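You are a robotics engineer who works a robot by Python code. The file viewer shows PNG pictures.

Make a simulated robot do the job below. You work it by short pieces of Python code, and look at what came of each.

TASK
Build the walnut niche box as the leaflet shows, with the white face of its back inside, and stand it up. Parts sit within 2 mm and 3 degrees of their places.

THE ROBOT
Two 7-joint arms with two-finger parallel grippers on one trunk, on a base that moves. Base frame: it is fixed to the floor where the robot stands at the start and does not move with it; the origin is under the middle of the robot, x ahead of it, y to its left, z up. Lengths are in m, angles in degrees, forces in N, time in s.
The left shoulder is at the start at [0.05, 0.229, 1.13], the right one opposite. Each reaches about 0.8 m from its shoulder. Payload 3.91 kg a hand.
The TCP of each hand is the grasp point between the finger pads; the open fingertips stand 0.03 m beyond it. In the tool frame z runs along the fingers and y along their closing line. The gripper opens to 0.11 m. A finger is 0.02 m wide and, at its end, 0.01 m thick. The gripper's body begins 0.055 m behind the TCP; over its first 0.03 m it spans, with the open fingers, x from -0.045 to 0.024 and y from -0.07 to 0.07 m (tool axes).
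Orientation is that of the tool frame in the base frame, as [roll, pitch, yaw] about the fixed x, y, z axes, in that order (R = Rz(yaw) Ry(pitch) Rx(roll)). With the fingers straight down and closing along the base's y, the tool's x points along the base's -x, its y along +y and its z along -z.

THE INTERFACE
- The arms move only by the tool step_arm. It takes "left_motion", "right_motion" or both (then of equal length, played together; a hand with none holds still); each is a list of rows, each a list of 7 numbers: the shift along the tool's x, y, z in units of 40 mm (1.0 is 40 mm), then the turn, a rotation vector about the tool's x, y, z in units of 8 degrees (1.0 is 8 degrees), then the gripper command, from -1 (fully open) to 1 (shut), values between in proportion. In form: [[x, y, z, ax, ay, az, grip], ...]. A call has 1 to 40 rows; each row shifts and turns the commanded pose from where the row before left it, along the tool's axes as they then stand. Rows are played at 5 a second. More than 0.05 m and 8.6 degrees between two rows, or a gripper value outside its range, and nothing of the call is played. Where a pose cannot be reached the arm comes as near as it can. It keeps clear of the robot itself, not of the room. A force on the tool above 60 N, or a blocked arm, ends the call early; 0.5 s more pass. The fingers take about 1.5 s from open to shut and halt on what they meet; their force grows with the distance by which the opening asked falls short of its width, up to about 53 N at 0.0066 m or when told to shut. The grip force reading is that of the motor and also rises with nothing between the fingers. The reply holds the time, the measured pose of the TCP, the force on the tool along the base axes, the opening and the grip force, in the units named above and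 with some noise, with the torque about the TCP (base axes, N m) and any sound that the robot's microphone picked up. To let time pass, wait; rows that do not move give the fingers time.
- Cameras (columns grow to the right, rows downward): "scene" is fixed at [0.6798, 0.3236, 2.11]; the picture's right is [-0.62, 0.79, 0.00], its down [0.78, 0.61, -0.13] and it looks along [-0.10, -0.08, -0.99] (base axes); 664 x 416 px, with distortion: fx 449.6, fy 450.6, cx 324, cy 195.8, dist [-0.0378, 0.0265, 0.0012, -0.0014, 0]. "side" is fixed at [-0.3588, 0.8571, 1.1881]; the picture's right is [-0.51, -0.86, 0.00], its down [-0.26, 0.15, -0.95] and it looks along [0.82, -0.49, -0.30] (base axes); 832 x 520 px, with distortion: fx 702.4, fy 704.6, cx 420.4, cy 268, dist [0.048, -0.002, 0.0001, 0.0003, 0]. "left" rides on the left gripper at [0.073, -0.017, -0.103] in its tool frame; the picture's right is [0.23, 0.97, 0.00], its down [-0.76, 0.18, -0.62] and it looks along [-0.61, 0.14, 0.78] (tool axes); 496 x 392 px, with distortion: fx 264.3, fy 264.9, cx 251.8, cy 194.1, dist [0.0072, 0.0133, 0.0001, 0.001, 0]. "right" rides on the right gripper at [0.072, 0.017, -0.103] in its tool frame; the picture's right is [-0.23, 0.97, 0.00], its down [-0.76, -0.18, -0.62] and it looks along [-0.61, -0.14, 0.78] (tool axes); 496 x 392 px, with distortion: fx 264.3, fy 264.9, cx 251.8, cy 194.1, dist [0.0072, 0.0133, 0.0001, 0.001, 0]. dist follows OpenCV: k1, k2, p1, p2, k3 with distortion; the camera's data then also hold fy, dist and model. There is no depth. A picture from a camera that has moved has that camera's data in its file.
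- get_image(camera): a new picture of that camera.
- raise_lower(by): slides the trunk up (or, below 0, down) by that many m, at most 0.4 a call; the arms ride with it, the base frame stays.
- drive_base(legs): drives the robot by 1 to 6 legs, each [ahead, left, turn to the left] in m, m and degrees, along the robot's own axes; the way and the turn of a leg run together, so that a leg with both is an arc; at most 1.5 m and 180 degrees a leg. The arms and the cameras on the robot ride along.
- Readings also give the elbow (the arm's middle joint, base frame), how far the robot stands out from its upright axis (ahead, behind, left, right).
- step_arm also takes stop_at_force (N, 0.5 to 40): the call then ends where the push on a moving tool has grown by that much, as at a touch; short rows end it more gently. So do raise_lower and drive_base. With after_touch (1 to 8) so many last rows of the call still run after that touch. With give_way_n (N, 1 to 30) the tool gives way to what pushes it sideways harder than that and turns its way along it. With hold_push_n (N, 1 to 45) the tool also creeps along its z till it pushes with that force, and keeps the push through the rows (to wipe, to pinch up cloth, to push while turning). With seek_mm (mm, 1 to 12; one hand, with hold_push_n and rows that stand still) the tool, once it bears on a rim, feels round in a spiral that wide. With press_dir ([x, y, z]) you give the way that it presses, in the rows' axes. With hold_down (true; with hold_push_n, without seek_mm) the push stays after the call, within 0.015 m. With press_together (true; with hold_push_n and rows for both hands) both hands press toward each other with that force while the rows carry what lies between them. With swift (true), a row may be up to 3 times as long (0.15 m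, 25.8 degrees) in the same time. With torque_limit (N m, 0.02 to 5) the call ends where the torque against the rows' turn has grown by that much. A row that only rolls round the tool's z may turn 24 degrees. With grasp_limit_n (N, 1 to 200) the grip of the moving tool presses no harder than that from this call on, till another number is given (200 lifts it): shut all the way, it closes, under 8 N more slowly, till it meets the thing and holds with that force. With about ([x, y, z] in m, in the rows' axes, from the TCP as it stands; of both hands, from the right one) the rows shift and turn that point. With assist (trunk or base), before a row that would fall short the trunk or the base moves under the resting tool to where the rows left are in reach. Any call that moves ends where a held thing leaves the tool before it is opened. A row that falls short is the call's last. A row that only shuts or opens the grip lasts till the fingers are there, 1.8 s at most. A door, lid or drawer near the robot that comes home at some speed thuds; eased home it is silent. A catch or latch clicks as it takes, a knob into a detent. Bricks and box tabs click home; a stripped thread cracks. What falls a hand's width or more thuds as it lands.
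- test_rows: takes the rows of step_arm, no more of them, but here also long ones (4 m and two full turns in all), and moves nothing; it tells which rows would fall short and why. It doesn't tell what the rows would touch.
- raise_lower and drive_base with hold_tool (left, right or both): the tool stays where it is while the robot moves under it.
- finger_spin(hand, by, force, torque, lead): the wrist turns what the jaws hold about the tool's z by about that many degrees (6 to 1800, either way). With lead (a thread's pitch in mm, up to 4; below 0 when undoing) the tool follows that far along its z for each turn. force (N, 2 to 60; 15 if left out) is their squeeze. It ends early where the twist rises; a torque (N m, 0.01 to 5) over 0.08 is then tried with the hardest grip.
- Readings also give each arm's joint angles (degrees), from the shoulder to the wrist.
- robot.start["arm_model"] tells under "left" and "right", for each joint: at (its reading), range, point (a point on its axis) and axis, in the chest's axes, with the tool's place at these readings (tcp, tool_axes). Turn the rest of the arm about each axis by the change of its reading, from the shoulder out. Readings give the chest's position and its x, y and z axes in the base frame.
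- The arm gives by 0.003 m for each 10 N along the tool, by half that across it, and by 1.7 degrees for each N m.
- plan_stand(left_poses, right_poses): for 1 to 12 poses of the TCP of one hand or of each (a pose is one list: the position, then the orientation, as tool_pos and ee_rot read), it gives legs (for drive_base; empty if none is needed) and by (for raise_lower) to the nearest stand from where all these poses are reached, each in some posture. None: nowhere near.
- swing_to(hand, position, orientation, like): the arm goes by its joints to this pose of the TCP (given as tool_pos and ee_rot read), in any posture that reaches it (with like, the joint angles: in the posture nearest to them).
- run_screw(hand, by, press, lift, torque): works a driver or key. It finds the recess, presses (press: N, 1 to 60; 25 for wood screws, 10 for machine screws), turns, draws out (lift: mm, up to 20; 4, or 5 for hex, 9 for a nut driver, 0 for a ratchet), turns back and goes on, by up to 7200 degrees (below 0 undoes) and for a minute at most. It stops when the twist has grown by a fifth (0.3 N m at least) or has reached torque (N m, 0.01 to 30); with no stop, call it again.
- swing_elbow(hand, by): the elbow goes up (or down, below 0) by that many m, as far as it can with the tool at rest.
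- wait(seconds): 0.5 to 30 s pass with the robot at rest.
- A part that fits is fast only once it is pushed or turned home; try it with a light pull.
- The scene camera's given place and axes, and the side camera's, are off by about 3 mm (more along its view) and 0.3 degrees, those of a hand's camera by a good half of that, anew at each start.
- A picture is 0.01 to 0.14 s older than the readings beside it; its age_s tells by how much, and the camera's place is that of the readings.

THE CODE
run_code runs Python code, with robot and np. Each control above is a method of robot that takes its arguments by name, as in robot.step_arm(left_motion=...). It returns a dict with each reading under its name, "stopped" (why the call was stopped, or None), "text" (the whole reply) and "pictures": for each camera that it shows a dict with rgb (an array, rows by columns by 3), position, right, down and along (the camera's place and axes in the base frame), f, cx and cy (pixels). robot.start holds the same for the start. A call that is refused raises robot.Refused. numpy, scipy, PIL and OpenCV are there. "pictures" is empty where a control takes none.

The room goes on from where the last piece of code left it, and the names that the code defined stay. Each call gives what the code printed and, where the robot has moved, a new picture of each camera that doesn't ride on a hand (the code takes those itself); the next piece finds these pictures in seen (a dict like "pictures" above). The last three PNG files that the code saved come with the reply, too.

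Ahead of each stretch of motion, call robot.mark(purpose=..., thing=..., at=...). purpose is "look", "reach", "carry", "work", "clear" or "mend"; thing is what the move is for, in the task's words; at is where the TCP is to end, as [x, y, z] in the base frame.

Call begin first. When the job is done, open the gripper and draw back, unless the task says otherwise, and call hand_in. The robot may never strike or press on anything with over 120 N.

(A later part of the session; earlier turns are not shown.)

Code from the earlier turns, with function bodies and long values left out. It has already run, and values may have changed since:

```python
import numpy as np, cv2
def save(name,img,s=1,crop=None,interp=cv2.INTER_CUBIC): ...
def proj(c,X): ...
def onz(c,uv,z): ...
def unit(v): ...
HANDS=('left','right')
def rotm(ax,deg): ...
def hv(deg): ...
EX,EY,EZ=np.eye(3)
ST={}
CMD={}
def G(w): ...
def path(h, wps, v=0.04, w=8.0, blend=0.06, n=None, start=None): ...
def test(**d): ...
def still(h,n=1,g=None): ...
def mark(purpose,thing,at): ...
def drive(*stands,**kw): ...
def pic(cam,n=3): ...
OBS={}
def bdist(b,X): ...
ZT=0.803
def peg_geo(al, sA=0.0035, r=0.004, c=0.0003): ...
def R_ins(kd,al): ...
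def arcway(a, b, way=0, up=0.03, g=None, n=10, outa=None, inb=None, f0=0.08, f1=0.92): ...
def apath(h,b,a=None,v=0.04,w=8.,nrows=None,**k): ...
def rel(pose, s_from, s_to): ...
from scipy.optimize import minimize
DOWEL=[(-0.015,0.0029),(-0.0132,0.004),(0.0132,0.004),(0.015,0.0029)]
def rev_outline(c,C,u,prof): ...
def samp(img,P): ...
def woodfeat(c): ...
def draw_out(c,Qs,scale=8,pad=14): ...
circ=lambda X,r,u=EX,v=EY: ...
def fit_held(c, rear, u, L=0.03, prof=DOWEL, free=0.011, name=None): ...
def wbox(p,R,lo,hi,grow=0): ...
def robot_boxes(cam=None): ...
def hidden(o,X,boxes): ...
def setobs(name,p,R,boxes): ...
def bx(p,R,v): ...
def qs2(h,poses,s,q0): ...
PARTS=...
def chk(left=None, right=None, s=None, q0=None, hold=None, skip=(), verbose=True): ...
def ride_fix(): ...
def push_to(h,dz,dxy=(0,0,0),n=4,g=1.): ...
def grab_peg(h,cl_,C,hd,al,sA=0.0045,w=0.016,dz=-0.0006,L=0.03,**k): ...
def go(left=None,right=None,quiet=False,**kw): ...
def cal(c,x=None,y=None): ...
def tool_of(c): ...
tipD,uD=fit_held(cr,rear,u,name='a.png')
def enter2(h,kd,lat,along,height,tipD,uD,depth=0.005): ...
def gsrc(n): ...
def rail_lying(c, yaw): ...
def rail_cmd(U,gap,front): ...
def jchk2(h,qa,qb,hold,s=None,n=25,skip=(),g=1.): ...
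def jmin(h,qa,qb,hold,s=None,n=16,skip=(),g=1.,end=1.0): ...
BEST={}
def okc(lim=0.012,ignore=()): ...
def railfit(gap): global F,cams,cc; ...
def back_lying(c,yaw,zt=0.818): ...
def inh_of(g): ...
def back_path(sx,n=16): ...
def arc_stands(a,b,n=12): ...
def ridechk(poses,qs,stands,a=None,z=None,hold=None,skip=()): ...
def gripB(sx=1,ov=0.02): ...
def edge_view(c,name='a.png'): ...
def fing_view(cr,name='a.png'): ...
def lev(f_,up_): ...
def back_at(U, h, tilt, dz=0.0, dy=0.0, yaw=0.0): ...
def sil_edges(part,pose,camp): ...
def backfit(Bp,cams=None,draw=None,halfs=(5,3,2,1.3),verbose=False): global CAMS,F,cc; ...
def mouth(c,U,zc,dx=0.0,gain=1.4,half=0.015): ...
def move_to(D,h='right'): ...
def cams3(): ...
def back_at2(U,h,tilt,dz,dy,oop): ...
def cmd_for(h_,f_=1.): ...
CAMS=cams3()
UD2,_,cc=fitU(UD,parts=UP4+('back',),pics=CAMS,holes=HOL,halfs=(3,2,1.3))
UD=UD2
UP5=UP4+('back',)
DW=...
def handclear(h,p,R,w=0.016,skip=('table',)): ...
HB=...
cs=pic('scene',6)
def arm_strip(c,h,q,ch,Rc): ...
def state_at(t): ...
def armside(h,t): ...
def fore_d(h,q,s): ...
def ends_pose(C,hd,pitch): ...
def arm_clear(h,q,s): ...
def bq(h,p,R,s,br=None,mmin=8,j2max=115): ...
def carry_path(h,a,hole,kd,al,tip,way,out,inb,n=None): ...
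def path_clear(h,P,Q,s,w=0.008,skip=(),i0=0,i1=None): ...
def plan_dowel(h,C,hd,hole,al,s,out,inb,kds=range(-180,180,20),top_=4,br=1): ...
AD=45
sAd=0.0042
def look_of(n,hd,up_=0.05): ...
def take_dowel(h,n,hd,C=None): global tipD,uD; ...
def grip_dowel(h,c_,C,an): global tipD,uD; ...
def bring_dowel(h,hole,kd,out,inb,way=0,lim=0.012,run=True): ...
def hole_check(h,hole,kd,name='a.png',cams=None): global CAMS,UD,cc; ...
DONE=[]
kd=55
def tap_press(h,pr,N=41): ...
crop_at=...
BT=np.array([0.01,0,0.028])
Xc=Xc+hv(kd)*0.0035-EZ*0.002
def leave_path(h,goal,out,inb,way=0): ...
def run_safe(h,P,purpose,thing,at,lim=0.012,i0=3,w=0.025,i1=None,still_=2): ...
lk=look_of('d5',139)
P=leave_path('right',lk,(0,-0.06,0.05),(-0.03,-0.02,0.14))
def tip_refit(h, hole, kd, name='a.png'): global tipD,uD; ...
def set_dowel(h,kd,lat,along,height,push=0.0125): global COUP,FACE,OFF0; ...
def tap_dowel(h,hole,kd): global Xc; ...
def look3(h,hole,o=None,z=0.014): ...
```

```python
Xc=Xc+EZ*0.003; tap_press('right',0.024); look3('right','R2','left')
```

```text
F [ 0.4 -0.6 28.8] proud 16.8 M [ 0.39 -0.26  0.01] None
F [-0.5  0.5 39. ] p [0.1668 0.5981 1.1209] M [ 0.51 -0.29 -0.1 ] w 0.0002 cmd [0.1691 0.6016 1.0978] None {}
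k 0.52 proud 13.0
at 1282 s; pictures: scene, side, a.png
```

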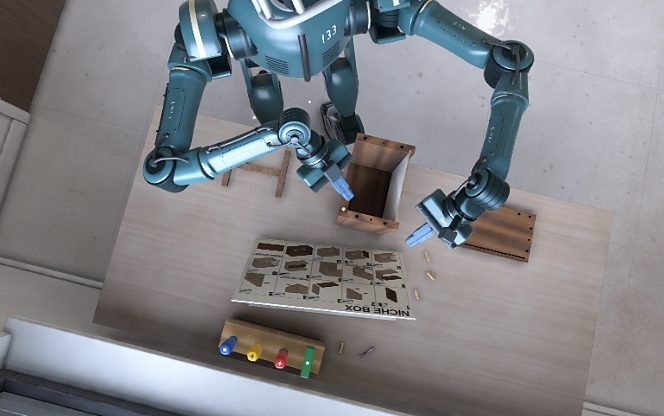

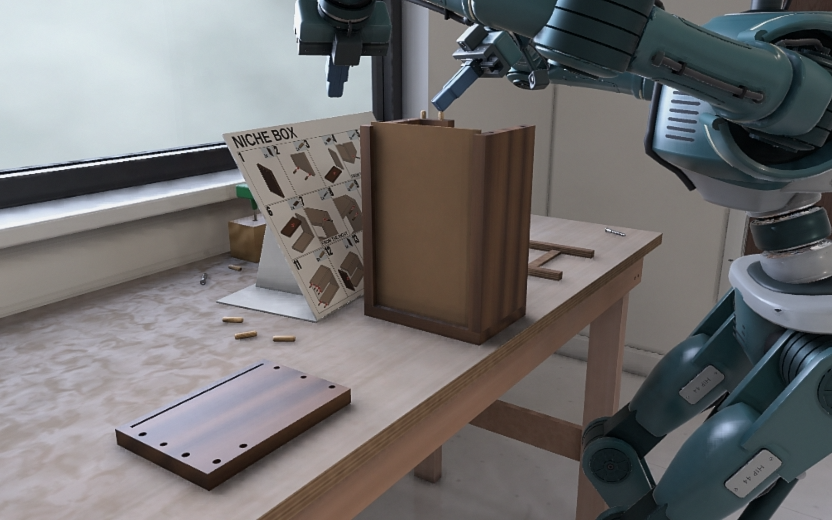

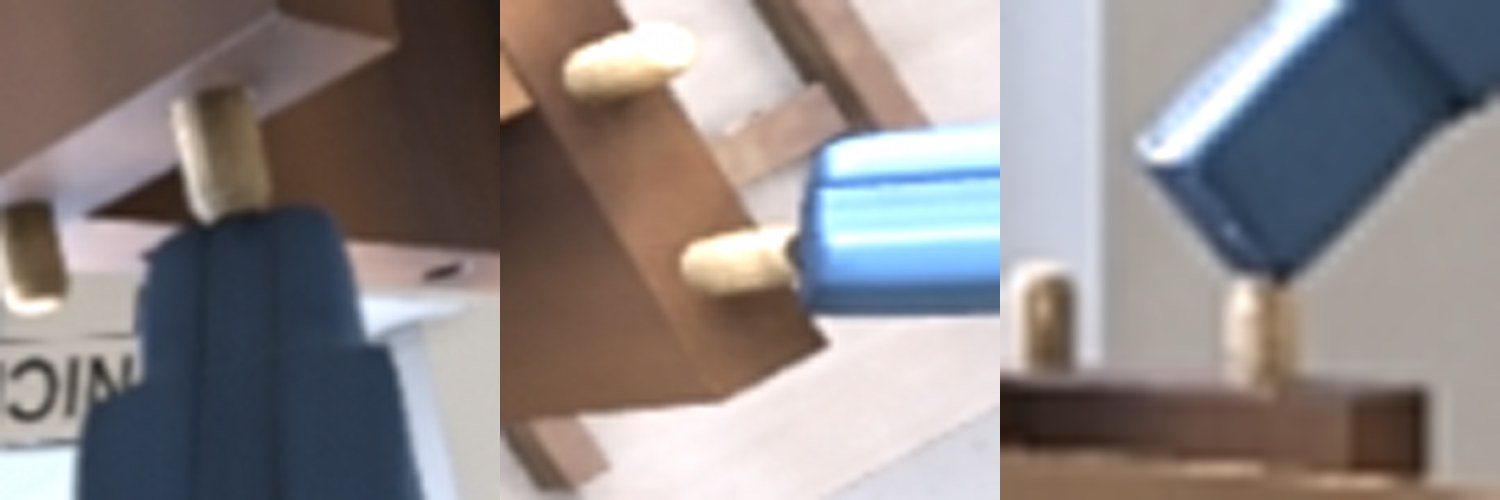

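```python
DONE.append('R2'); setobs('U',*UD,[PARTS[n] for n in UP5])
for k_ in DONE: OBS['p'+k_]=wbox(*UD,np.array(HB[k_])+[-0.013,-0.004,-0.004],np.array(HB[k_])+[0,0.004,0.004])
for s in [(-0.235,0.90,-63,1.127),(-0.235,0.90,-63,1.18)]:
    print(s,'d12',bq('left',*ends_pose(DW['d12'][0],-90,50),s,br=1))
    for n,hd,hole in (('d11',-151,'T2'),('d10',-122,'T1'),('d9',-146,'B2')):
        print(n,hole); plan_dowel('left',DW[n][0],hd,bx(*UD,HB[hole]),AD,s,(-0.02,0.03,0.22),(0.0,0.03,0.09),top_=3)
```

```text
(-0.235, 0.9, -63, 1.127) d12 (28, [65, 63, -84, 30, -40, 59, -80], (0.027, 'f:leaflet'))
d11 T2
no pick
d10 T1
pick (36, [26, 110, -85, 95, -2, 52, -135], (0.082, 'w:table'))
    (204, -180, 0, 22, 13, 53, 134, [-22, 132, 10, 85, -9, 99, 65], (0.045, 'U4', 19))
    (217, -160, 0, 23, 12, 53, 135, [-7, 129, -2, 94, -7, 85, 78], (0.045, 'U4', 20))
    (232, -140, 0, 25, 12, 53, 135, [9, 128, -14, 105, -8, 70, 94], (0.043, 'U4', 22))
d9 B2
pick (41, [56, 105, -97, 99, -34, 63, -122], (0.082, 'w:table'))
    (222, -180, 0, 24, 13, 64, 134, [-39, 134, 48, 102, -13, 75, 95], (0.011, 'U4', 14))
    (231, -160, 0, 25, 14, 58, 133, [-23, 133, 32, 114, -9, 58, 105], (0.014, 'U4', 15))
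    (249, -140, 1, 27, 14, 42, 133, [-9, 133, 23, 125, -11, 42, 123], (0.015, 'U4', 16))
(-0.235, 0.9, -63, 1.18) d12 None
d11 T2
pick (32, [44, 82, -85, 56, -32, 83, -136], (0.082, 'w:table'))
    (250, -160, 0, 26, 12, 83, 101, [92, 71, -77, 89, -45, 93, 109], (-0.001, 'leaflet', 8))
    (259, -140, 1, 27, 27, 63, 117, [-14, 117, 10, 102, -21, 63, 104], (0.002, 'leaflet', 9))
d10 T1
pick (33, [32, 102, -94, 89, -2, 50, -138], (0.082, 'w:table'))
    (191, 160, 0, 21, 11, 50, 135, [-37, 135, 18, 81, -16, 103, 48], (0.044, 'leaflet', 8))
    (203, -180, 0, 22, 15, 50, 132, [-26, 130, 8, 89, -11, 92, 60], (0.045, 'U4', 19))
    (214, -160, 0, 23, 14, 50, 133, [-11, 128, -6, 98, -7, 78, 72], (0.045, 'U4', 20))
d9 B2
pick (38, [35, 98, -88, 93, -25, 57, -133], (0.082, 'w:table'))
    (228, -180, 0, 24, 13, 58, 134, [-43, 134, 44, 106, -15, 68, 90], (0.011, 'U4', 14))
    (237, -160, 0, 25, 14, 51, 133, [-27, 133, 28, 118, -10, 51, 100], (0.014, 'U4', 15))
    (254, -140, 1, 27, 12, 33, 133, [-14, 133, 19, 129, -12, 33, 116], (0.015, 'U4', 16))
at 1282 s; pictures: none, as the robot has not moved
```

```python
for s in [(-0.235,0.86,-25,1.127),(-0.235,0.92,-32,1.127),(-0.235,0.98,-30,1.127)]:
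    print('==',s)
    for n,hd,hole in (('d11',-151,'T2'),('d10',-122,'T1'),('d9',-146,'B2')):
        print(n,hole,end=' '); plan_dowel('left',DW[n][0],hd,bx(*UD,HB[hole]),AD,s,(-0.02,0.04,0.27),(0.0,0.05,0.11),top_=3,kds=range(-120,21,20))
```

```text
== (-0.235, 0.86, -25, 1.127)
d11 T2 no pick
d10 T1 pick (44, [68, 59, -88, 74, -49, 71, -98], (0.082, 'w:table'))
    (74, -60, 0, 22, 23, 72, 71, [105, 44, -77, 121, -101, 72, -133], (0.052, 'U4', 19))
    (78, -40, 0, 21, 22, 72, 71, [114, 36, -86, 122, -107, 81, -106], (0.051, 'U4', 18))
    (82, -20, 0, 20, 24, 72, 71, [123, 25, -95, 117, -104, 90, -83], (0.051, 'U4', 17))
d9 B2 pick (32, [70, 51, -89, 74, -53, 83, -108], (0.082, 'w:table'))
    (84, -100, 0, 23, 18, 69, 62, [95, 23, -66, 121, -92, 69, -153], (0.03, 'leaflet', 1))
    (87, -80, 0, 22, 19, 67, 64, [112, 21, -78, 125, -99, 67, -121], (0.03, 'leaflet', 1))
    (93, -60, 0, 21, 18, 74, 64, [123, 13, -84, 124, -101, 75, -94], (0.03, 'leaflet', 1))
== (-0.235, 0.92, -32, 1.127)
d11 T2 no pick
d10 T1 pick (50, [66, 63, -86, 80, -49, 65, -92], (0.082, 'w:table'))
    (72, -60, 0, 22, 25, 66, 74, [106, 42, -80, 119, -104, 74, -127], (0.052, 'U4', 19))
    (74, -40, 0, 21, 26, 66, 74, [115, 33, -89, 118, -108, 83, -101], (0.051, 'U4', 18))
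    (84, -20, 0, 20, 22, 66, 74, [124, 22, -98, 111, -103, 91, -81], (0.051, 'U4', 17))
d9 B2 pick (37, [69, 55, -88, 78, -52, 77, -103], (0.082, 'w:table'))
    (81, -100, 0, 23, 22, 64, 64, [101, 23, -74, 115, -93, 64, -149], (0.03, 'leaflet', 1))
    (84, -80, 0, 22, 24, 68, 65, [113, 18, -82, 119, -102, 68, -118], (0.03, 'leaflet', 1))
    (92, -60, 0, 21, 22, 75, 66, [123, 9, -87, 117, -103, 76, -93], (0.03, 'leaflet', 1))
== (-0.235, 0.98, -30, 1.127)
d11 T2 no pick
d10 T1 pick (52, [70, 52, -89, 74, -50, 63, -88], (0.082, 'w:table'))
    (74, -60, 0, 22, 37, 64, 61, [110, 29, -86, 107, -105, 69, -126], (0.052, 'U4', 19))
    (74, -40, 0, 21, 35, 64, 61, [117, 20, -94, 105, -108, 78, -102], (0.051, 'U4', 18))
    (84, -20, 0, 20, 27, 64, 61, [123, 9, -100, 97, -103, 87, -84], (0.051, 'U4', 17))
d9 B2 pick (38, [71, 42, -90, 70, -52, 77, -100], (0.082, 'w:table'))
    (79, -80, 0, 22, 30, 63, 52, [114, 7, -85, 104, -102, 63, -123], (0.03, 'leaflet', 1))
    (87, -100, 0, 23, 17, 60, 51, [103, 11, -78, 101, -92, 60, -155], (0.03, 'leaflet', 1))
    (88, -60, 0, 21, 22, 71, 52, [123, -1, -90, 102, -103, 71, -99], (0.03, 'leaflet', 1))
at 1282 s; pictures: none, as the robot has not moved
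```

```python
for s in [(-0.233,0.98,-44,1.127),(-0.233,1.02,-48,1.127)]:
    print('==',s)
    for n,hd,hole in (('d11',-151,'T2'),('d10',-122,'T1'),('d9',-146,'B2'),('d9',-146,'B1')):
        print(n,hole,end=' '); plan_dowel('left',DW[n][0],hd,bx(*UD,HB[hole]),AD,s,(-0.03,0.07,0.25),(0.0,0.05,0.11),top_=3,kds=range(-120,21,20))
for s in [(-0.233,Y,hd,1.127) for Y in (0.88,0.92,0.96) for hd in (-62,-70)]: print(s,[bq('left',*ends_pose(DW['d12'][0],-90,pt),s,br=1) for pt in (40,50)])
```

```text
== (-0.233, 0.98, -44, 1.127)
d11 T2 pick (23, [76, 45, -102, 39, -39, 91, -122], (0.082, 'w:table'))
    (95, -80, 0, 22, 22, 64, 67, [105, 42, -83, 104, -97, 64, -148], (0.015, 'leaflet', 6))
    (103, -60, 0, 20, 22, 72, 68, [112, 36, -90, 107, -107, 72, -120], (0.017, 'leaflet', 4))
    (103, -40, 0, 19, 22, 81, 67, [118, 26, -97, 103, -109, 82, -97], (0.016, 'leaflet', 4))
d10 T1 pick (55, [54, 75, -76, 88, -49, 57, -88], (0.082, 'w:table'))
    (81, -60, 0, 22, 24, 59, 89, [103, 46, -76, 119, -109, 81, -122], (0.051, 'U4', 19))
    (90, -80, 0, 24, 21, 59, 88, [96, 52, -69, 115, -98, 72, -150], (0.05, 'U4', 21))
    (90, -40, 0, 21, 22, 59, 88, [114, 37, -89, 117, -111, 90, -97], (0.05, 'U4', 18))
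d9 B2 pick (44, [64, 66, -85, 85, -51, 71, -98], (0.082, 'w:table'))
    (88, -100, 0, 23, 25, 65, 77, [103, 27, -76, 113, -97, 65, -144], (0.032, 'leaflet', 0))
    (90, -80, 0, 22, 20, 72, 78, [112, 21, -84, 115, -105, 72, -115], (0.032, 'leaflet', 0))
    (100, -60, 0, 21, 18, 72, 78, [121, 12, -90, 112, -104, 81, -91], (0.032, 'leaflet', 0))
d9 B1 pick (44, [64, 66, -85, 85, -51, 71, -98], (0.082, 'w:table'))
    (83, -100, 0, 23, 14, 70, 80, [100, 40, -68, 130, -94, 70, -140], (0.032, 'leaflet', 0))
    (89, -80, 0, 22, 11, 72, 81, [112, 33, -77, 133, -101, 78, -110], (0.032, 'leaflet', 0))
    (99, -60, 0, 21, 11, 72, 82, [123, 23, -85, 130, -100, 86, -85], (0.032, 'leaflet', 0))
== (-0.233, 1.02, -48, 1.127)
d11 T2 pick (25, [76, 46, -102, 39, -37, 89, -120], (0.082, 'w:table'))
    (94, -80, 0, 22, 24, 64, 67, [106, 41, -85, 100, -98, 64, -147], (0.015, 'leaflet', 6))
    (102, -60, 0, 20, 25, 72, 68, [112, 34, -92, 102, -108, 72, -119], (0.017, 'leaflet', 4))
    (102, -40, 0, 19, 25, 81, 68, [118, 25, -99, 98, -109, 82, -97], (0.016, 'leaflet', 4))
d10 T1 pick (54, [53, 76, -75, 89, -50, 54, -85], (0.082, 'w:table'))
    (84, -60, 0, 22, 25, 56, 89, [104, 45, -78, 115, -111, 82, -120], (0.051, 'U4', 19))
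    (91, -80, 0, 24, 23, 56, 88, [97, 51, -71, 112, -100, 72, -148], (0.05, 'U4', 21))
    (93, -40, 0, 21, 21, 56, 89, [115, 36, -91, 113, -111, 90, -96], (0.05, 'U4', 18))
d9 B2 pick (46, [64, 66, -85, 85, -51, 68, -96], (0.082, 'w:table'))
    (89, -100, 0, 23, 27, 65, 77, [103, 26, -78, 108, -98, 65, -144], (0.032, 'leaflet', 0))
    (89, -80, 0, 22, 23, 69, 78, [112, 20, -86, 110, -106, 72, -115], (0.032, 'leaflet', 0))
    (99, -60, 0, 21, 20, 69, 78, [120, 11, -92, 106, -105, 81, -93], (0.032, 'leaflet', 0))
d9 B1 pick (46, [64, 66, -85, 85, -51, 68, -96], (0.082, 'w:table'))
    (83, -100, 0, 23, 18, 69, 80, [101, 38, -71, 126, -96, 70, -139], (0.032, 'leaflet', 0))
    (87, -80, 0, 22, 15, 69, 81, [112, 32, -80, 128, -104, 78, -110], (0.032, 'leaflet', 0))
    (97, -60, 0, 21, 14, 69, 81, [123, 21, -88, 125, -102, 86, -86], (0.032, 'leaflet', 0))
(-0.233, 0.88, -62, 1.127) [(29, [63, 66, -92, 32, -16, 57, -94], (0.045, 'f:leaflet')), (31, [64, 65, -83, 34, -40, 58, -80], (0.028, 'f:leaflet'))]
(-0.233, 0.88, -70, 1.127) [(37, [57, 79, -96, 39, -3, 55, -100], (0.041, 'f:leaflet')), (39, [58, 79, -86, 42, -28, 54, -84], (0.025, 'f:leaflet'))]
(-0.233, 0.92, -62, 1.127) [(22, [66, 59, -95, 25, -16, 58, -92], (0.047, 'f:leaflet')), (23, [68, 58, -86, 25, -40, 59, -79], (0.027, 'f:leaflet'))]
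(-0.233, 0.92, -70, 1.127) [(33, [53, 74, -83, 36, -15, 54, -93], (0.053, 'f:leaflet')), (35, [54, 73, -74, 37, -40, 56, -78], (0.034, 'f:leaflet'))]
(-0.233, 0.96, -62, 1.127) [None, None]
(-0.233, 0.96, -70, 1.127) [(27, [60, 68, -89, 30, -15, 55, -91], (0.056, 'f:leaflet')), (27, [62, 66, -81, 30, -40, 57, -77], (0.034, 'f:leaflet'))]
at 1282 s; pictures: none, as the robot has not moved
```

```python
sL2=(-0.233,1.0,-46,1.127); sL1=(-0.233,0.93,-70,1.127)
obsR=(np.array([-0.07,0.585,1.15]),R_ins(15,45),1.); pr_=rel(obsR,sL2,None); print(pr_[0])
P=leave_path('right',pr_,(0,-0.03,0.03),(0,0.03,0.0))
r=qs2('right',P,None,ST['right']['q'])
mr=ridechk({'left':CMD['left'],'right':P[-1]},{'left':ST['left']['q'],'right':r['q']},[sL2[:3]])
print(onz(cal(cs),np.array([663.,0]),0),onz(cal(cs),np.array([450.,0]),0))
if mr>0.018 and run_safe('right',P,'clear','dowel',pr_[0],w=0.0,still_=0):
    mark('reach','dowel',look_of('d9',-146,0)[0]); drive(sL2[:3]); ride_fix()
```

```text
[0.2095 0.41   1.1495]
 ride {'larm': (0.134, 'w:U2'), 'lhand': (0.089, 'h:U4'), 'lfinger': (0.045, 'f:U2'), 'rarm': (0.199, 'w:U1'), 'rhand': (0.169, 'h:U1'), 'rfinger': (0.085, 'f:U1')}
[-1.316   1.9857  0.    ] [-1.0615  0.9268  0.    ]
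9 m 23 m6 73 [ 89.  65. -56. 120. 109. -73.  -2.] (0.025, 'pR2', 3) (0.138, ('hand', 'hand', 0))
test(9 rows): every row is in reach
t 1283.9 stopped None chest [-0.2332  0.3862  1.1251] head 25.7 {"right joints allow a turn about the tool's z of": [170.0, -170.0], 'stops so far': 2}
  right p [0.2112 0.4124 1.1513] z [ 0.046  0.707 -0.706] x [-0.04  -0.705 -0.708] err mm [1.8 2.4 1.8] deg [ 0.  -0.1 -0.2]
     F [ 0.6 -0.5  0.7] M [-0.01 -0.03  0.02] w 0.0002 gf 40.3 q [ 83.  62. -48. 120. 106. -78.   0.] el [0.171 0.031 1.117]
t 1289.8 stopped None chest [-0.2404  0.992   1.125 ] head -44.9 {'stops so far': 2, 'cut short': 'leg 1'}
  left p [0.2862 0.6798 1.147 ] z [-0.223 -0.634 -0.741] x [-0.253 -0.696  0.672] err mm [-1.3 -0.4 -0.2] deg [-0.2  0.2 -0.1]
     F [-0.2 -0.1  0.2] M [ 0.   -0.04 -0.02] w 0.0001 gf 40.6 q [109.  40. -90.  72. -58.  69. -32.] el [0.254 1.08  1.206]
  right p [-0.0689  0.5819  1.1507] z [ 0.682  0.191 -0.706] x [-0.678 -0.195 -0.708] err mm [ 1.9 -0.6  1.3] deg [-0.1  0.  -0.3]
     F [-0.9  0.6  0.2] M [-0.02 -0.02  0.02] w 0.0002 gf 40.6 q [ 83.  62. -48. 120. 106. -78.   0.] el [-0.442  0.494  1.117]
at 1290 s; pictures: scene, side
```

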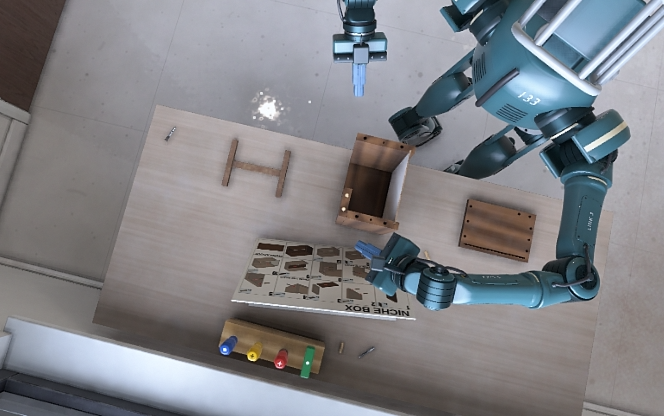

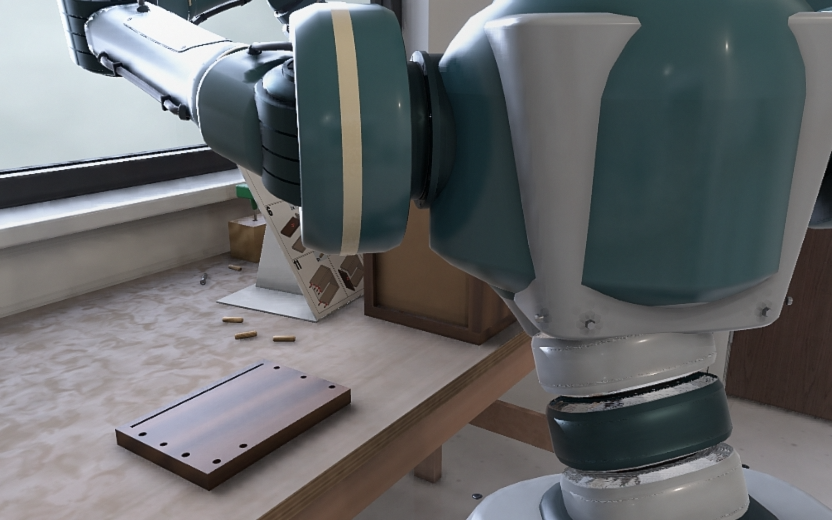

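```python
print([l for l in ST['raw']['text'].split('\n') if 'cut' in l]); print(bq('left',*look_of('d11',-151,0)[:2],None,br=1))
def grip_dowel(h,c_,C,an):
    global tipD,uD
    r=grab_peg(h,c_,C,an,AD,sA=sAd,w=0.016,dz=-0.0009)
    c2=pic(h,4); rear,u=peg_geo(AD,sA=sAd); tipD,uD=fit_held(c2,rear,u,name='b.png'); print(ST[h]['q'].round(0),ST[h]['el'])
lk=look_of('d10',-122); P=apath('left',lk,outa=(0.0,0.16,0.02),inb=(0,0.03,0.16))
if run_safe('left',P,'reach','dowel',lk[0]-EZ*0.05,i0=0):
    c_,C,an=take_dowel('left','d10',-122)
    if abs(an+122)<8 and np.linalg.norm(C[:2]-DW['d10'][0])<0.005: grip_dowel('left',c_,C,an)
```

```text
['cut short: leg 1']
(23, [80, 42, -114, 33, -29, 92, -125], (0.082, 'w:table'))
12 m 41 m6 60 [ 73.  78. -91.  91. -47.  60. -83.] (0.052, 'U2', 0) (0.315, ('hand', 'finger', 0))
test(12 rows): every row is in reach
t 1293.3 stopped None chest [-0.24    0.9919  1.1275] head -44.9 {'left_mean force': [0.12, -0.06, -0.04], 'right_mean force': [-0.18, 0.01, -0.26], "left joints allow a turn about the tool's z of": [90.0, -260.0], 'stops so far': 2}
  left p [0.3205 0.9255 0.8788] z [-0.369 -0.6   -0.71 ] x [-0.37  -0.605  0.705] err mm [-0.7  0.8 -0. ] deg [ 0.2 -0.   0.5]
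     F [-1.  -0.1  0.3] M [0.   0.   0.04] w 0.025 gf 0.1 q [ 78.  78. -97.  91. -45.  58. -84.] el [0.225 1.27  1.109]
[0.3091 0.9026 0.8043] -121.7 6.6 offs [-0.0001 -0.001   0.0005]
grab F [-1.   0.6  2.3] w 0.006 corner z 0.0005 None
held: lean -1.2 deg axial -0.5 lateral 0.1 mm
[  75.   74. -102.   87.  -40.   53.  -92.] [0.2332 1.2585 1.0917]
at 1296 s; pictures: scene, side, a.png, b.png
```

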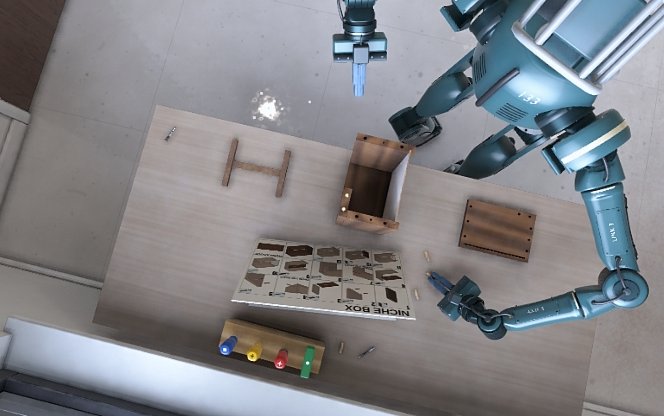

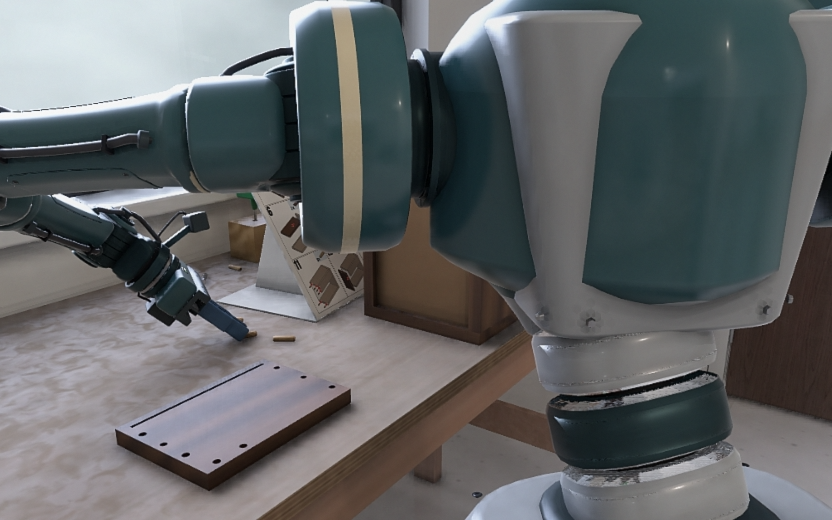

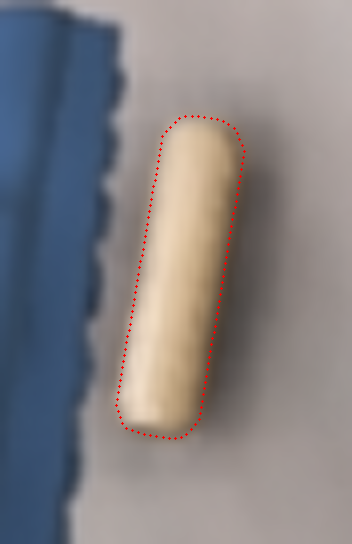

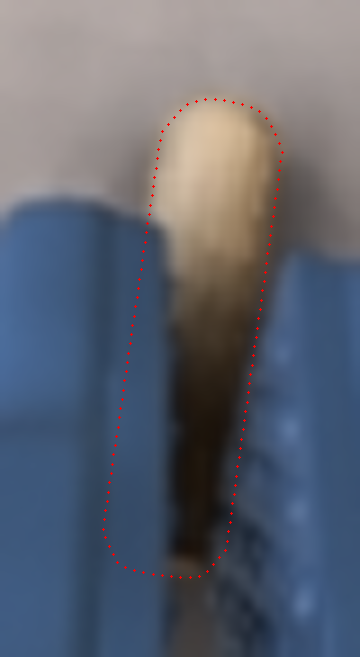

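```python
kd=-60
if bring_dowel('left','T2',kd,(-0.02,0.03,0.25),(0,0.05,0.11)): d=hole_check('left','T2',kd,cams=('left','right','scene')); lah=tip_refit('left','T2',kd)
```

```text
22 m 32 m6 55 [ 110.   35.  -88.  104. -108.   73. -121.] (0.048, 'U2', 14) (0.181, ('hand', 'finger', 21))
test(22 rows): every row is in reach
t 1300.8 stopped None chest [-0.2402  0.9916  1.1256] head -44.9 {'left_mean force': [0.08, 0.04, -0.42], 'right_mean force': [0.25, 0.1, -0.23], "left joints allow a turn about the tool's z of": [50.0, -330.0], 'stops so far': 2}
  left p [0.2039 0.6697 1.1314] z [ 0.353 -0.612 -0.707] x [-0.355  0.612 -0.707] err mm [-0.2  1.7 -1.9] deg [-0.   0.1  0.1]
     F [-0.  -0.5  0.1] M [ 0.03 -0.    0.01] w 0.006 gf 53.8 q [ 113.   36.  -92.  105. -107.   71. -120.] el [0.244 1.062 1.227]
U moved [-1.1 -0.8 -0.1] [ 0.01  0.02 -0.13] sd [0.5 0.5 0.2] [0.02 0.03 0.05]
 cams [('left', [0.6, 0.9, -0.2]), ('right', [0.4, -0.2, 0.9]), ('scene', [-0.4, -0.4, 1.1])]
 fits [('left', 'U', 88, 0.4), ('right', 'U', 96, 0.7), ('scene', 'U', 49, 0.7)]
lat -0.7 along 1.8 h 11.4 hole seen [0.1 0.1 0. ] r 0.0038 ct 129 axis [-0.021 -0.011 -1.   ]
refit ['left'] [-0.  -0.3 -0.2 -0.5 -0.4] lat -0.7 along 1.6 h 11.2 axis [-0.03  -0.02  -0.999]
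at 1301 s; pictures: scene, side, b.png, a.png
```

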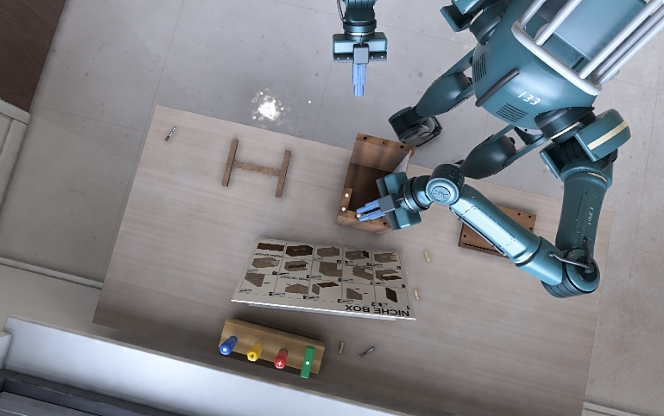

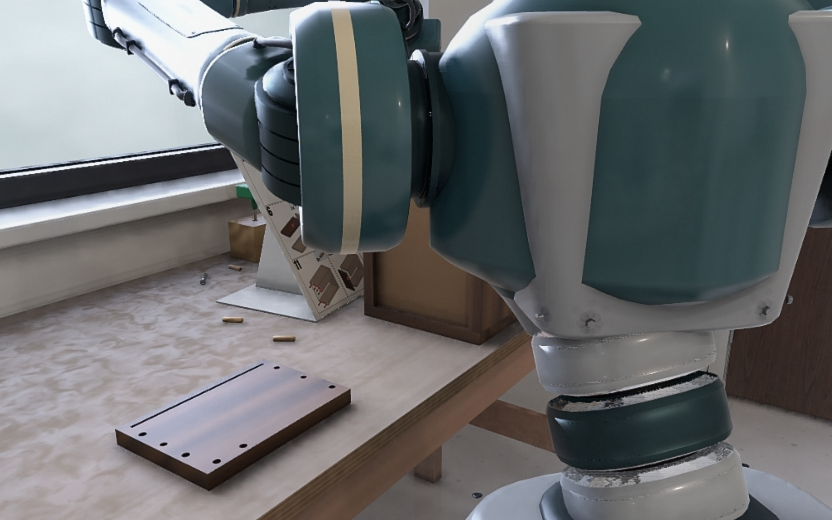

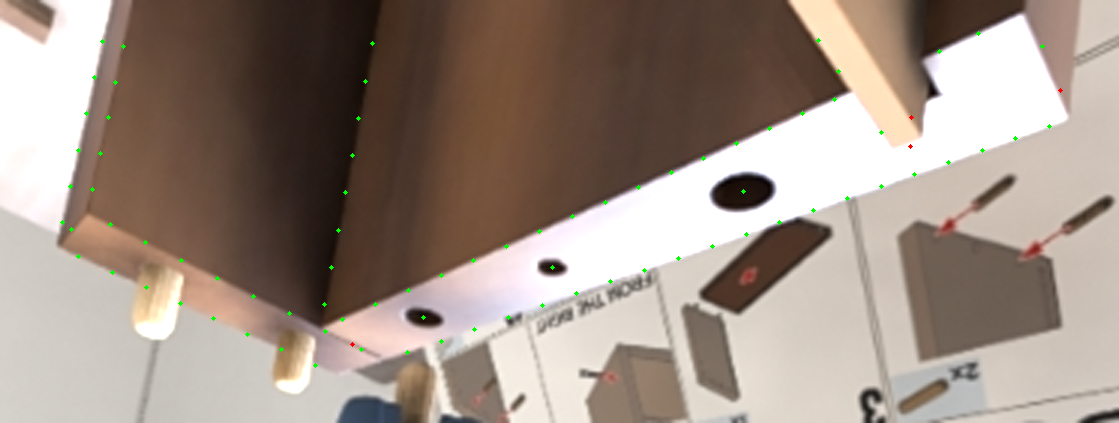

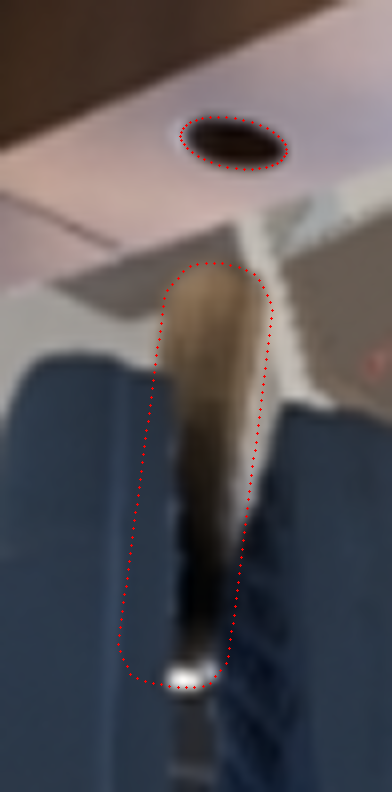

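```python
c=cc[1]; print(proj(c,bx(*UD,HB['T2'])),proj(c,bx(*UD,HB['B1'])),proj(c,bx(*UD,HB['B2'])),proj(c,bx(*UD,HB['T1'])))
save('a.png',cv2.resize(CAMS[1]['rgb'],None,fx=2.5,fy=2.5,interpolation=cv2.INTER_CUBIC).clip(0,255))
```

```text
[263.7735 167.1499] [360.6385 113.7963] [273.4434 123.4955] [302.5495 161.9895]
at 1301 s; pictures: a.png
```

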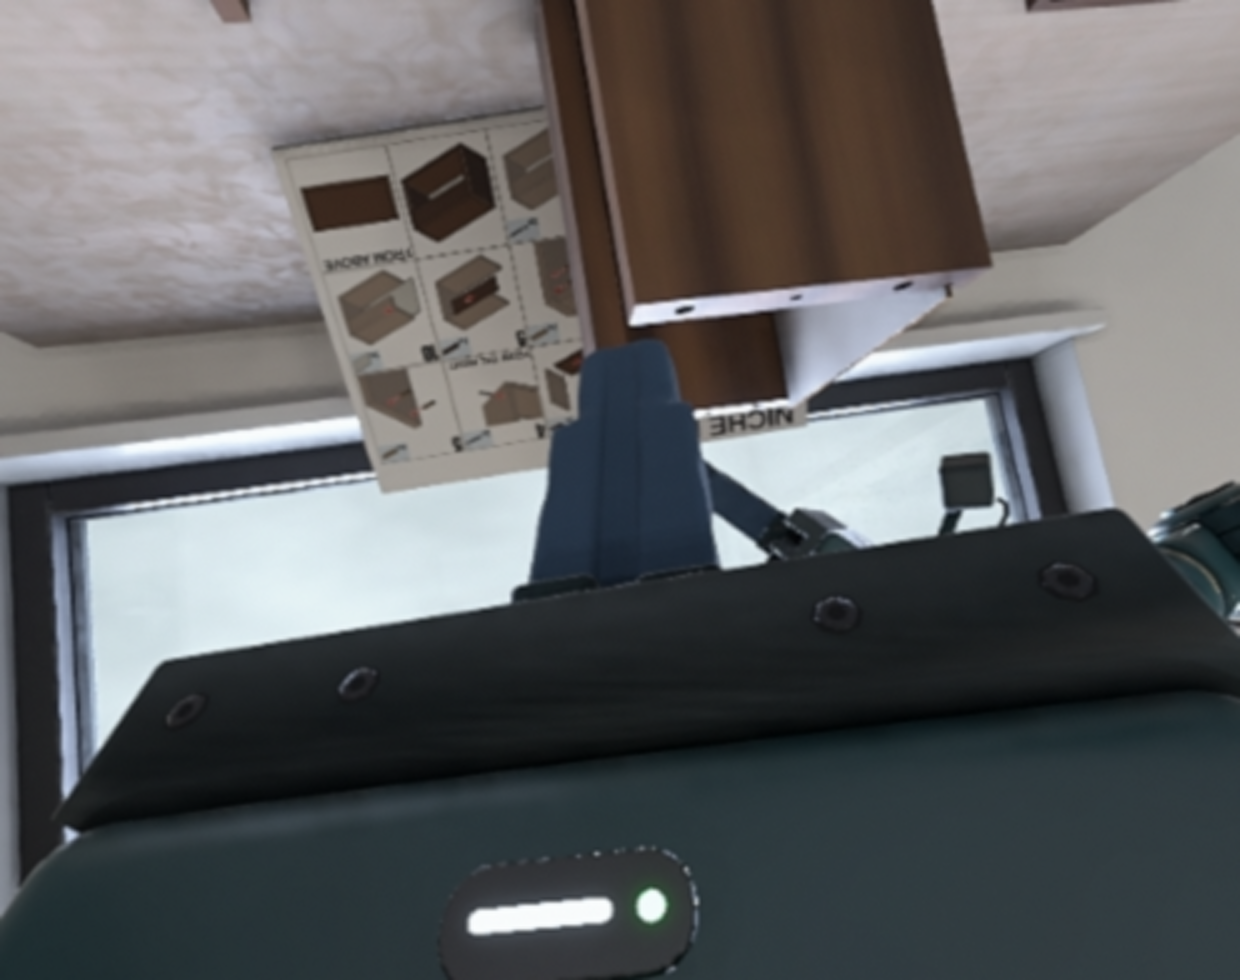

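```python
mark('look','dowel',CMD['right'][0]); go(right=still('right',1,g=-1.),quiet=True); print(ST['right']['w'])
d=hole_check('left','T2',kd,cams=('left','right','scene')); lah=tip_refit('left','T2',kd)
```

```text
0.1101
U moved [-0.2 -0.3 -0.1] [ 0.01  0.01 -0.06] sd [0.5 0.5 0.2] [0.02 0.02 0.04]
 cams [('left', [0.2, 0.8, 0.0]), ('right', [0.2, -0.2, 1.0]), ('scene', [-0.5, -0.5, 1.2])]
 fits [('left', 'U', 92, 0.3), ('right', 'U', 109, 0.8), ('scene', 'U', 49, 0.7)]
lat -0.3 along 1.9 h 11.4 hole seen [0.1 0.1 0. ] r 0.0038 ct 125 axis [-0.031 -0.02  -0.999]
refit ['left', 'right'] [-0.4  0.6  0.4 -0.3 -0.4] lat -0.3 along 2.7 h 11.8 axis [-0.037 -0.028 -0.999]
at 1303 s; pictures: scene, side, b.png, a.png
```

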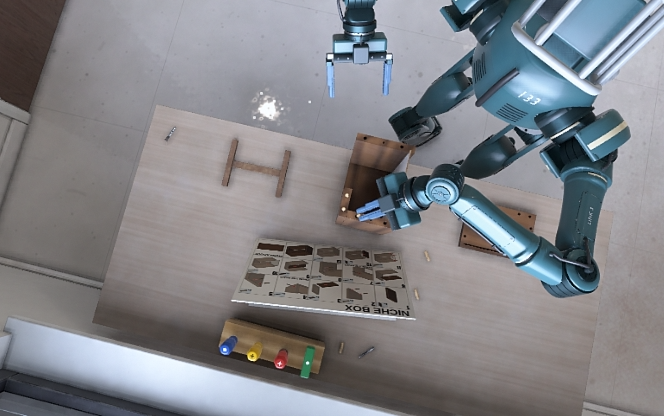

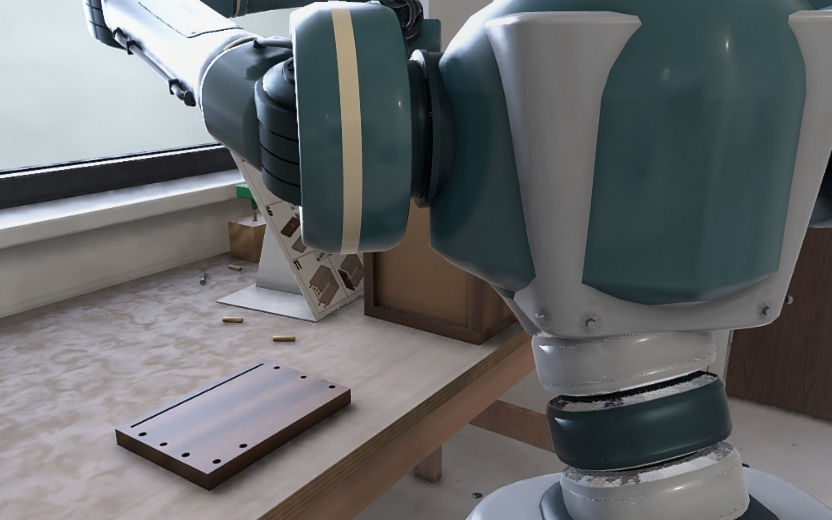

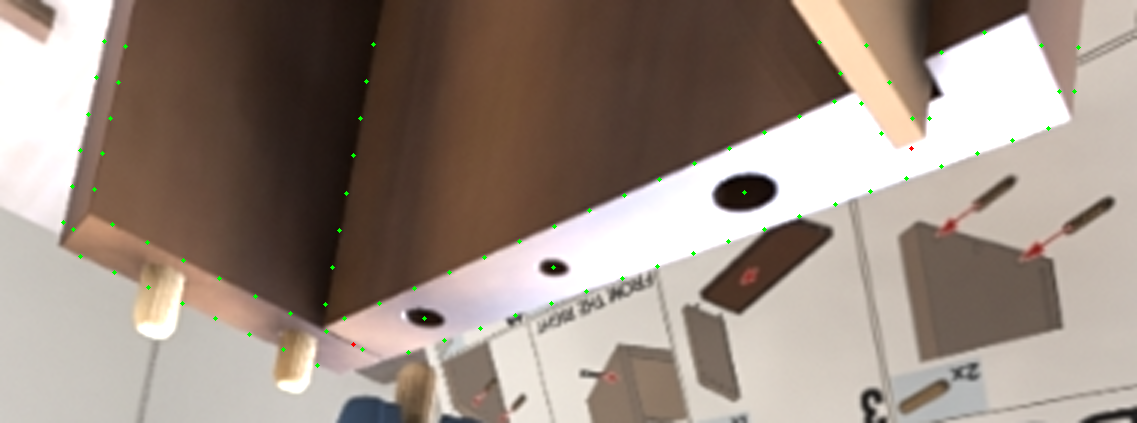

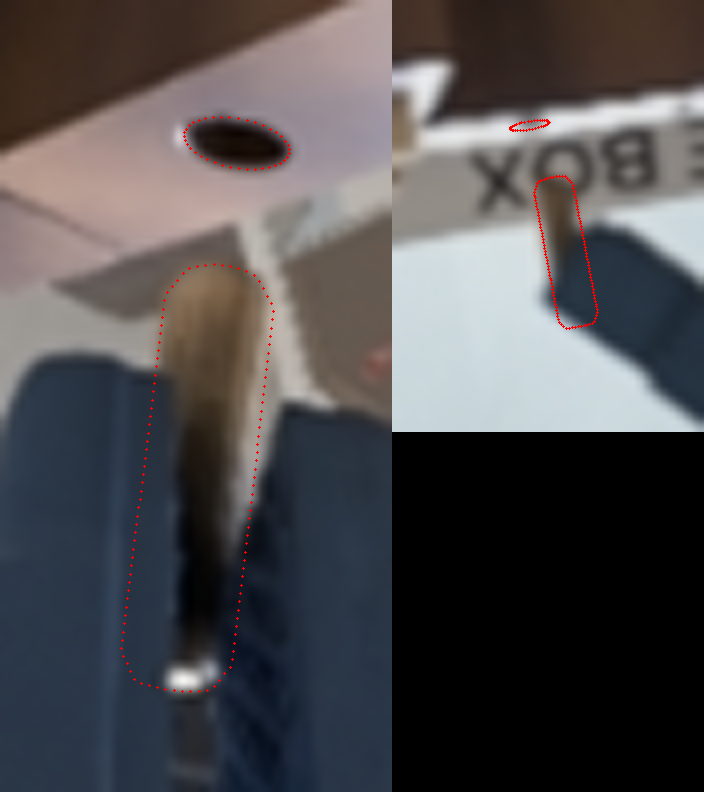

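```python
uD=unit(0.7*uD+0.3*peg_geo(AD)[1])
def tap_dowel(h,hole,kd):
    global Xc
    R=CMD[h][1]; c0=CMD[h][0]; rest=ST[h]['p']+OFF0+(ST[h]['R']-R)@(tipD-0.022*uD); rest=np.r_[0.7*FACE[:2]+0.3*rest[:2],rest[2]]
    pr1=0.03-(FACE[2]-rest[2]); pr=0.5*pr1+0.5*(0.03-0.0025-ST['Fz']/2.6*1e-3); print('proud by hand %.1f, with force %.1f'%(pr1*1e3,pr*1e3))
    topD=FACE+R@tipD+EZ*pr; p=topD-R@BT; w=G(0.016)
    P=[(c0+(rest-c0)*0.6,R,1.),(rest,R,1.),(rest,R,w),(rest+EZ*0.002,R,w),(rest+EZ*0.013,R,w),((rest+p)/2*[1,1,0]+EZ*(p[2]+0.005),R,w),(p+EZ*0.006,R,1.),(p+EZ*0.004,R,1.)]
    go(**{h:P+[P[-1]]},quiet=True); Xc=p; return pr
_push_to=push_to
def push_to(*a,**k): Fm=_push_to(*a,**k); ST['Fz']=Fm[2]; return Fm
def look3(h,hole,o=None,z=0.014):
    Hn=bx(*UD,HB[hole]); cs_=[pic(n,3) for n in (h,o)]
    save('a.png',np.hstack([crop_at(c,Hn+EZ*z,45 if c['name']==h else 25,500) for c in cs_]))
if set_dowel('left',kd,-0.4,2.3,11.6): pr=tap_dowel('left','T2',kd)
look3('left','T2','right')
```

```text
F [0.6 0.5 1.1] in 2.7 err [-1.   1.3  0.5]
F [ 2.2 -0.7 12.1] p [0.2035 0.6667 1.1114] M [-0.3  -0.1   0.04] w 0.006 cmd [0.2042 0.6652 1.1043] None {}
depth 8.6
coupling mm/10N [ 0.57 -0.22  0.  ]
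proud by hand 21.3, with force 22.1
at 1308 s; pictures: scene, side, a.png
```

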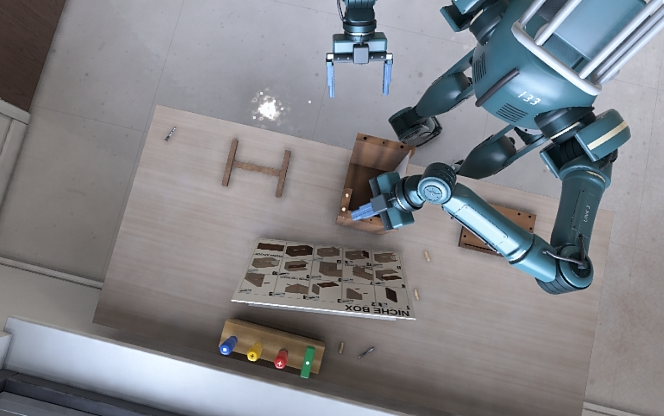

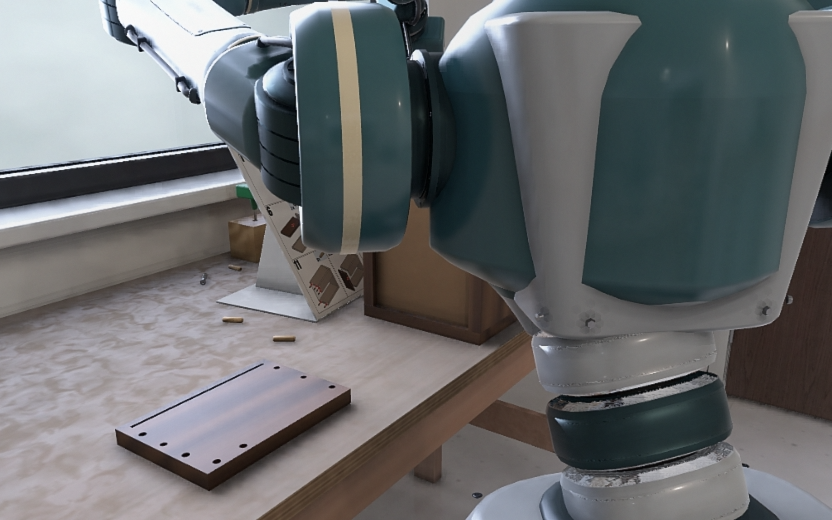

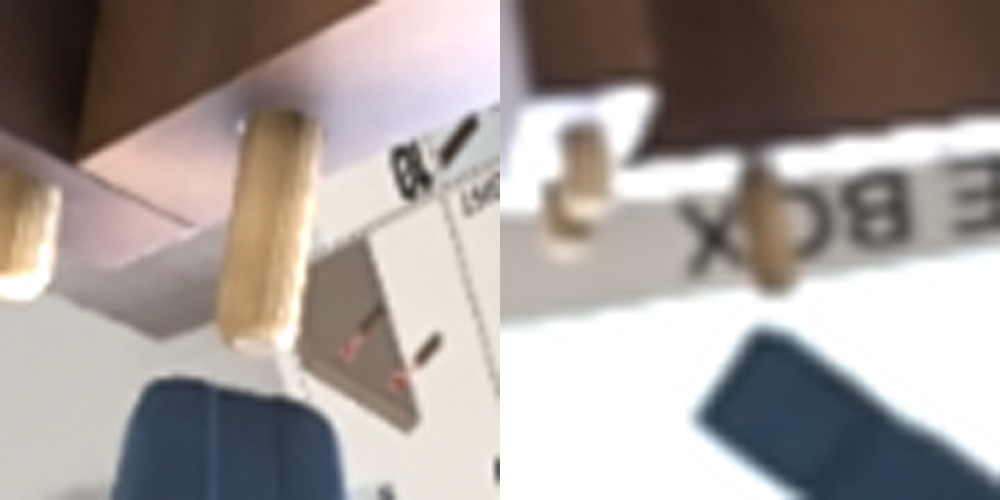

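```python
tap_press('left',pr,N=42); look3('left','T2','right')
```

```text
F [ 0.4  1.2 23.4] proud 18.9 M [-0.27 -0.24  0.  ] None
F [ 1.5  1.8 43.2] p [0.2085 0.6569 1.1182] M [-0.53 -0.4   0.  ] w 0.0001 cmd [0.212  0.6549 1.0891] None {}
k 0.77 proud 10.5
at 1311 s; pictures: scene, side, a.png
```

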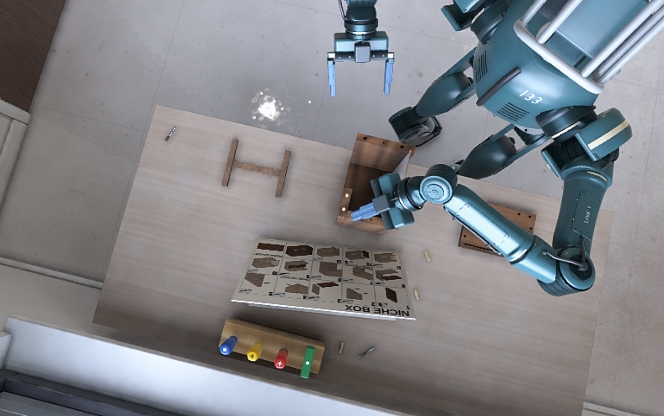

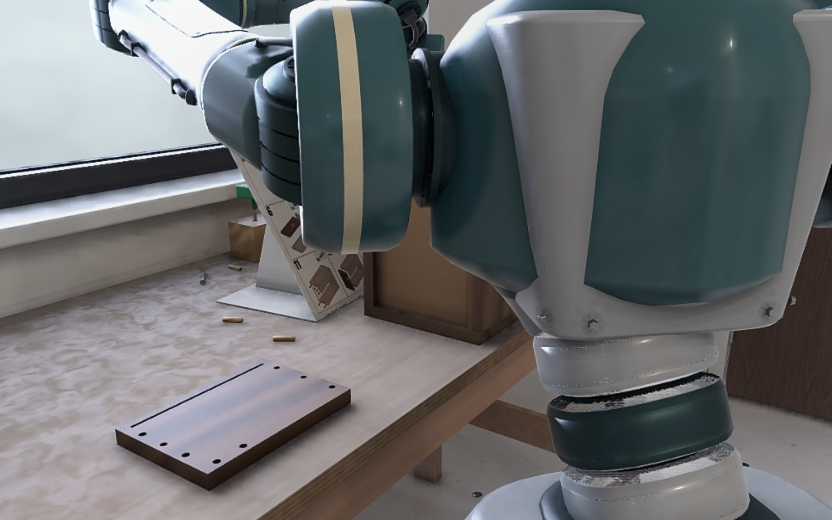

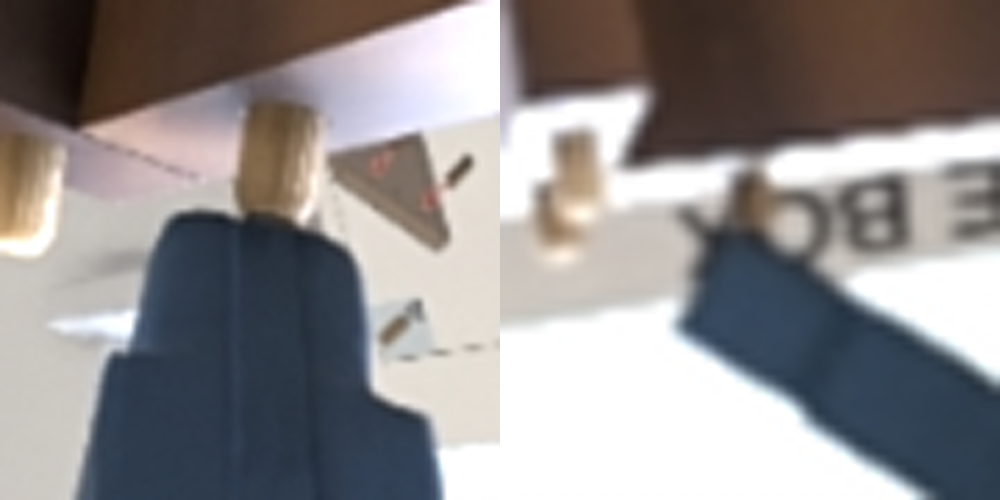

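```python
def done(k_): DONE.append(k_); OBS['p'+k_]=wbox(*UD,np.array(HB[k_])+[-0.013,-0.004,-0.004],np.array(HB[k_])+[0,0.004,0.004])
done('T2'); OBS['d9']=wbox(np.array([0.254,0.8825,ZT+0.004]),rotm(EZ,34),(-0.015,-0.004,-0.004),(0.015,0.004,0.004))
lk=look_of('d11',-151); P=leave_path('left',lk,(-0.01,0.12,0.08),(-0.02,0.11,0.17))
if run_safe('left',P,'reach','dowel',lk[0]-EZ*0.05,lim=0.018):
    c_,C,an=take_dowel('left','d11',-151)
    if abs(an+151)<8 and np.linalg.norm(C[:2]-DW['d11'][0])<0.005: grip_dowel('left',c_,C,an)
```

```text
22 m 19 m6 68 [  79.   47.  -94.   40.  -45.   96. -116.] (0.02, 'pT2', 3) (0.174, ('hand', 'finger', 0))
test(22 rows): every row is in reach
t 1316.0 stopped None chest [-0.2406  0.9927  1.1259] head -44.9 {'left_mean force': [-0.25, -0.09, -0.2], 'right_mean force': [-0.6, 0.52, 0.1], "left joints allow a turn about the tool's z of": [60.0, -300.0], 'stops so far': 2}
  left p [0.3861 0.8892 0.8782] z [-0.62  -0.345 -0.705] x [-0.617 -0.341  0.71 ] err mm [-1.7  2.6 -0.6] deg [-0.2  0.1 -0. ]
     F [-0.   0.1  0. ] M [ 0.02 -0.01  0.  ] w 0.0247 gf 0.1 q [  80.   49.  -95.   43.  -44.   94. -116.] el [0.264 1.125 1.085]
[0.367  0.8732 0.8043] -151.3 7.2 offs [ 0.0015 -0.0022  0.    ]
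grab F [0.8 0.3 2.9] w 0.0061 corner z 0.0001 None
held: lean -3.9 deg axial 1.0 lateral 0.0 mm
[  74.   41.  -95.   30.  -44.   96. -123.] [0.2574 1.0882 1.0535]
at 1318 s; pictures: scene, side, a.png, b.png
```

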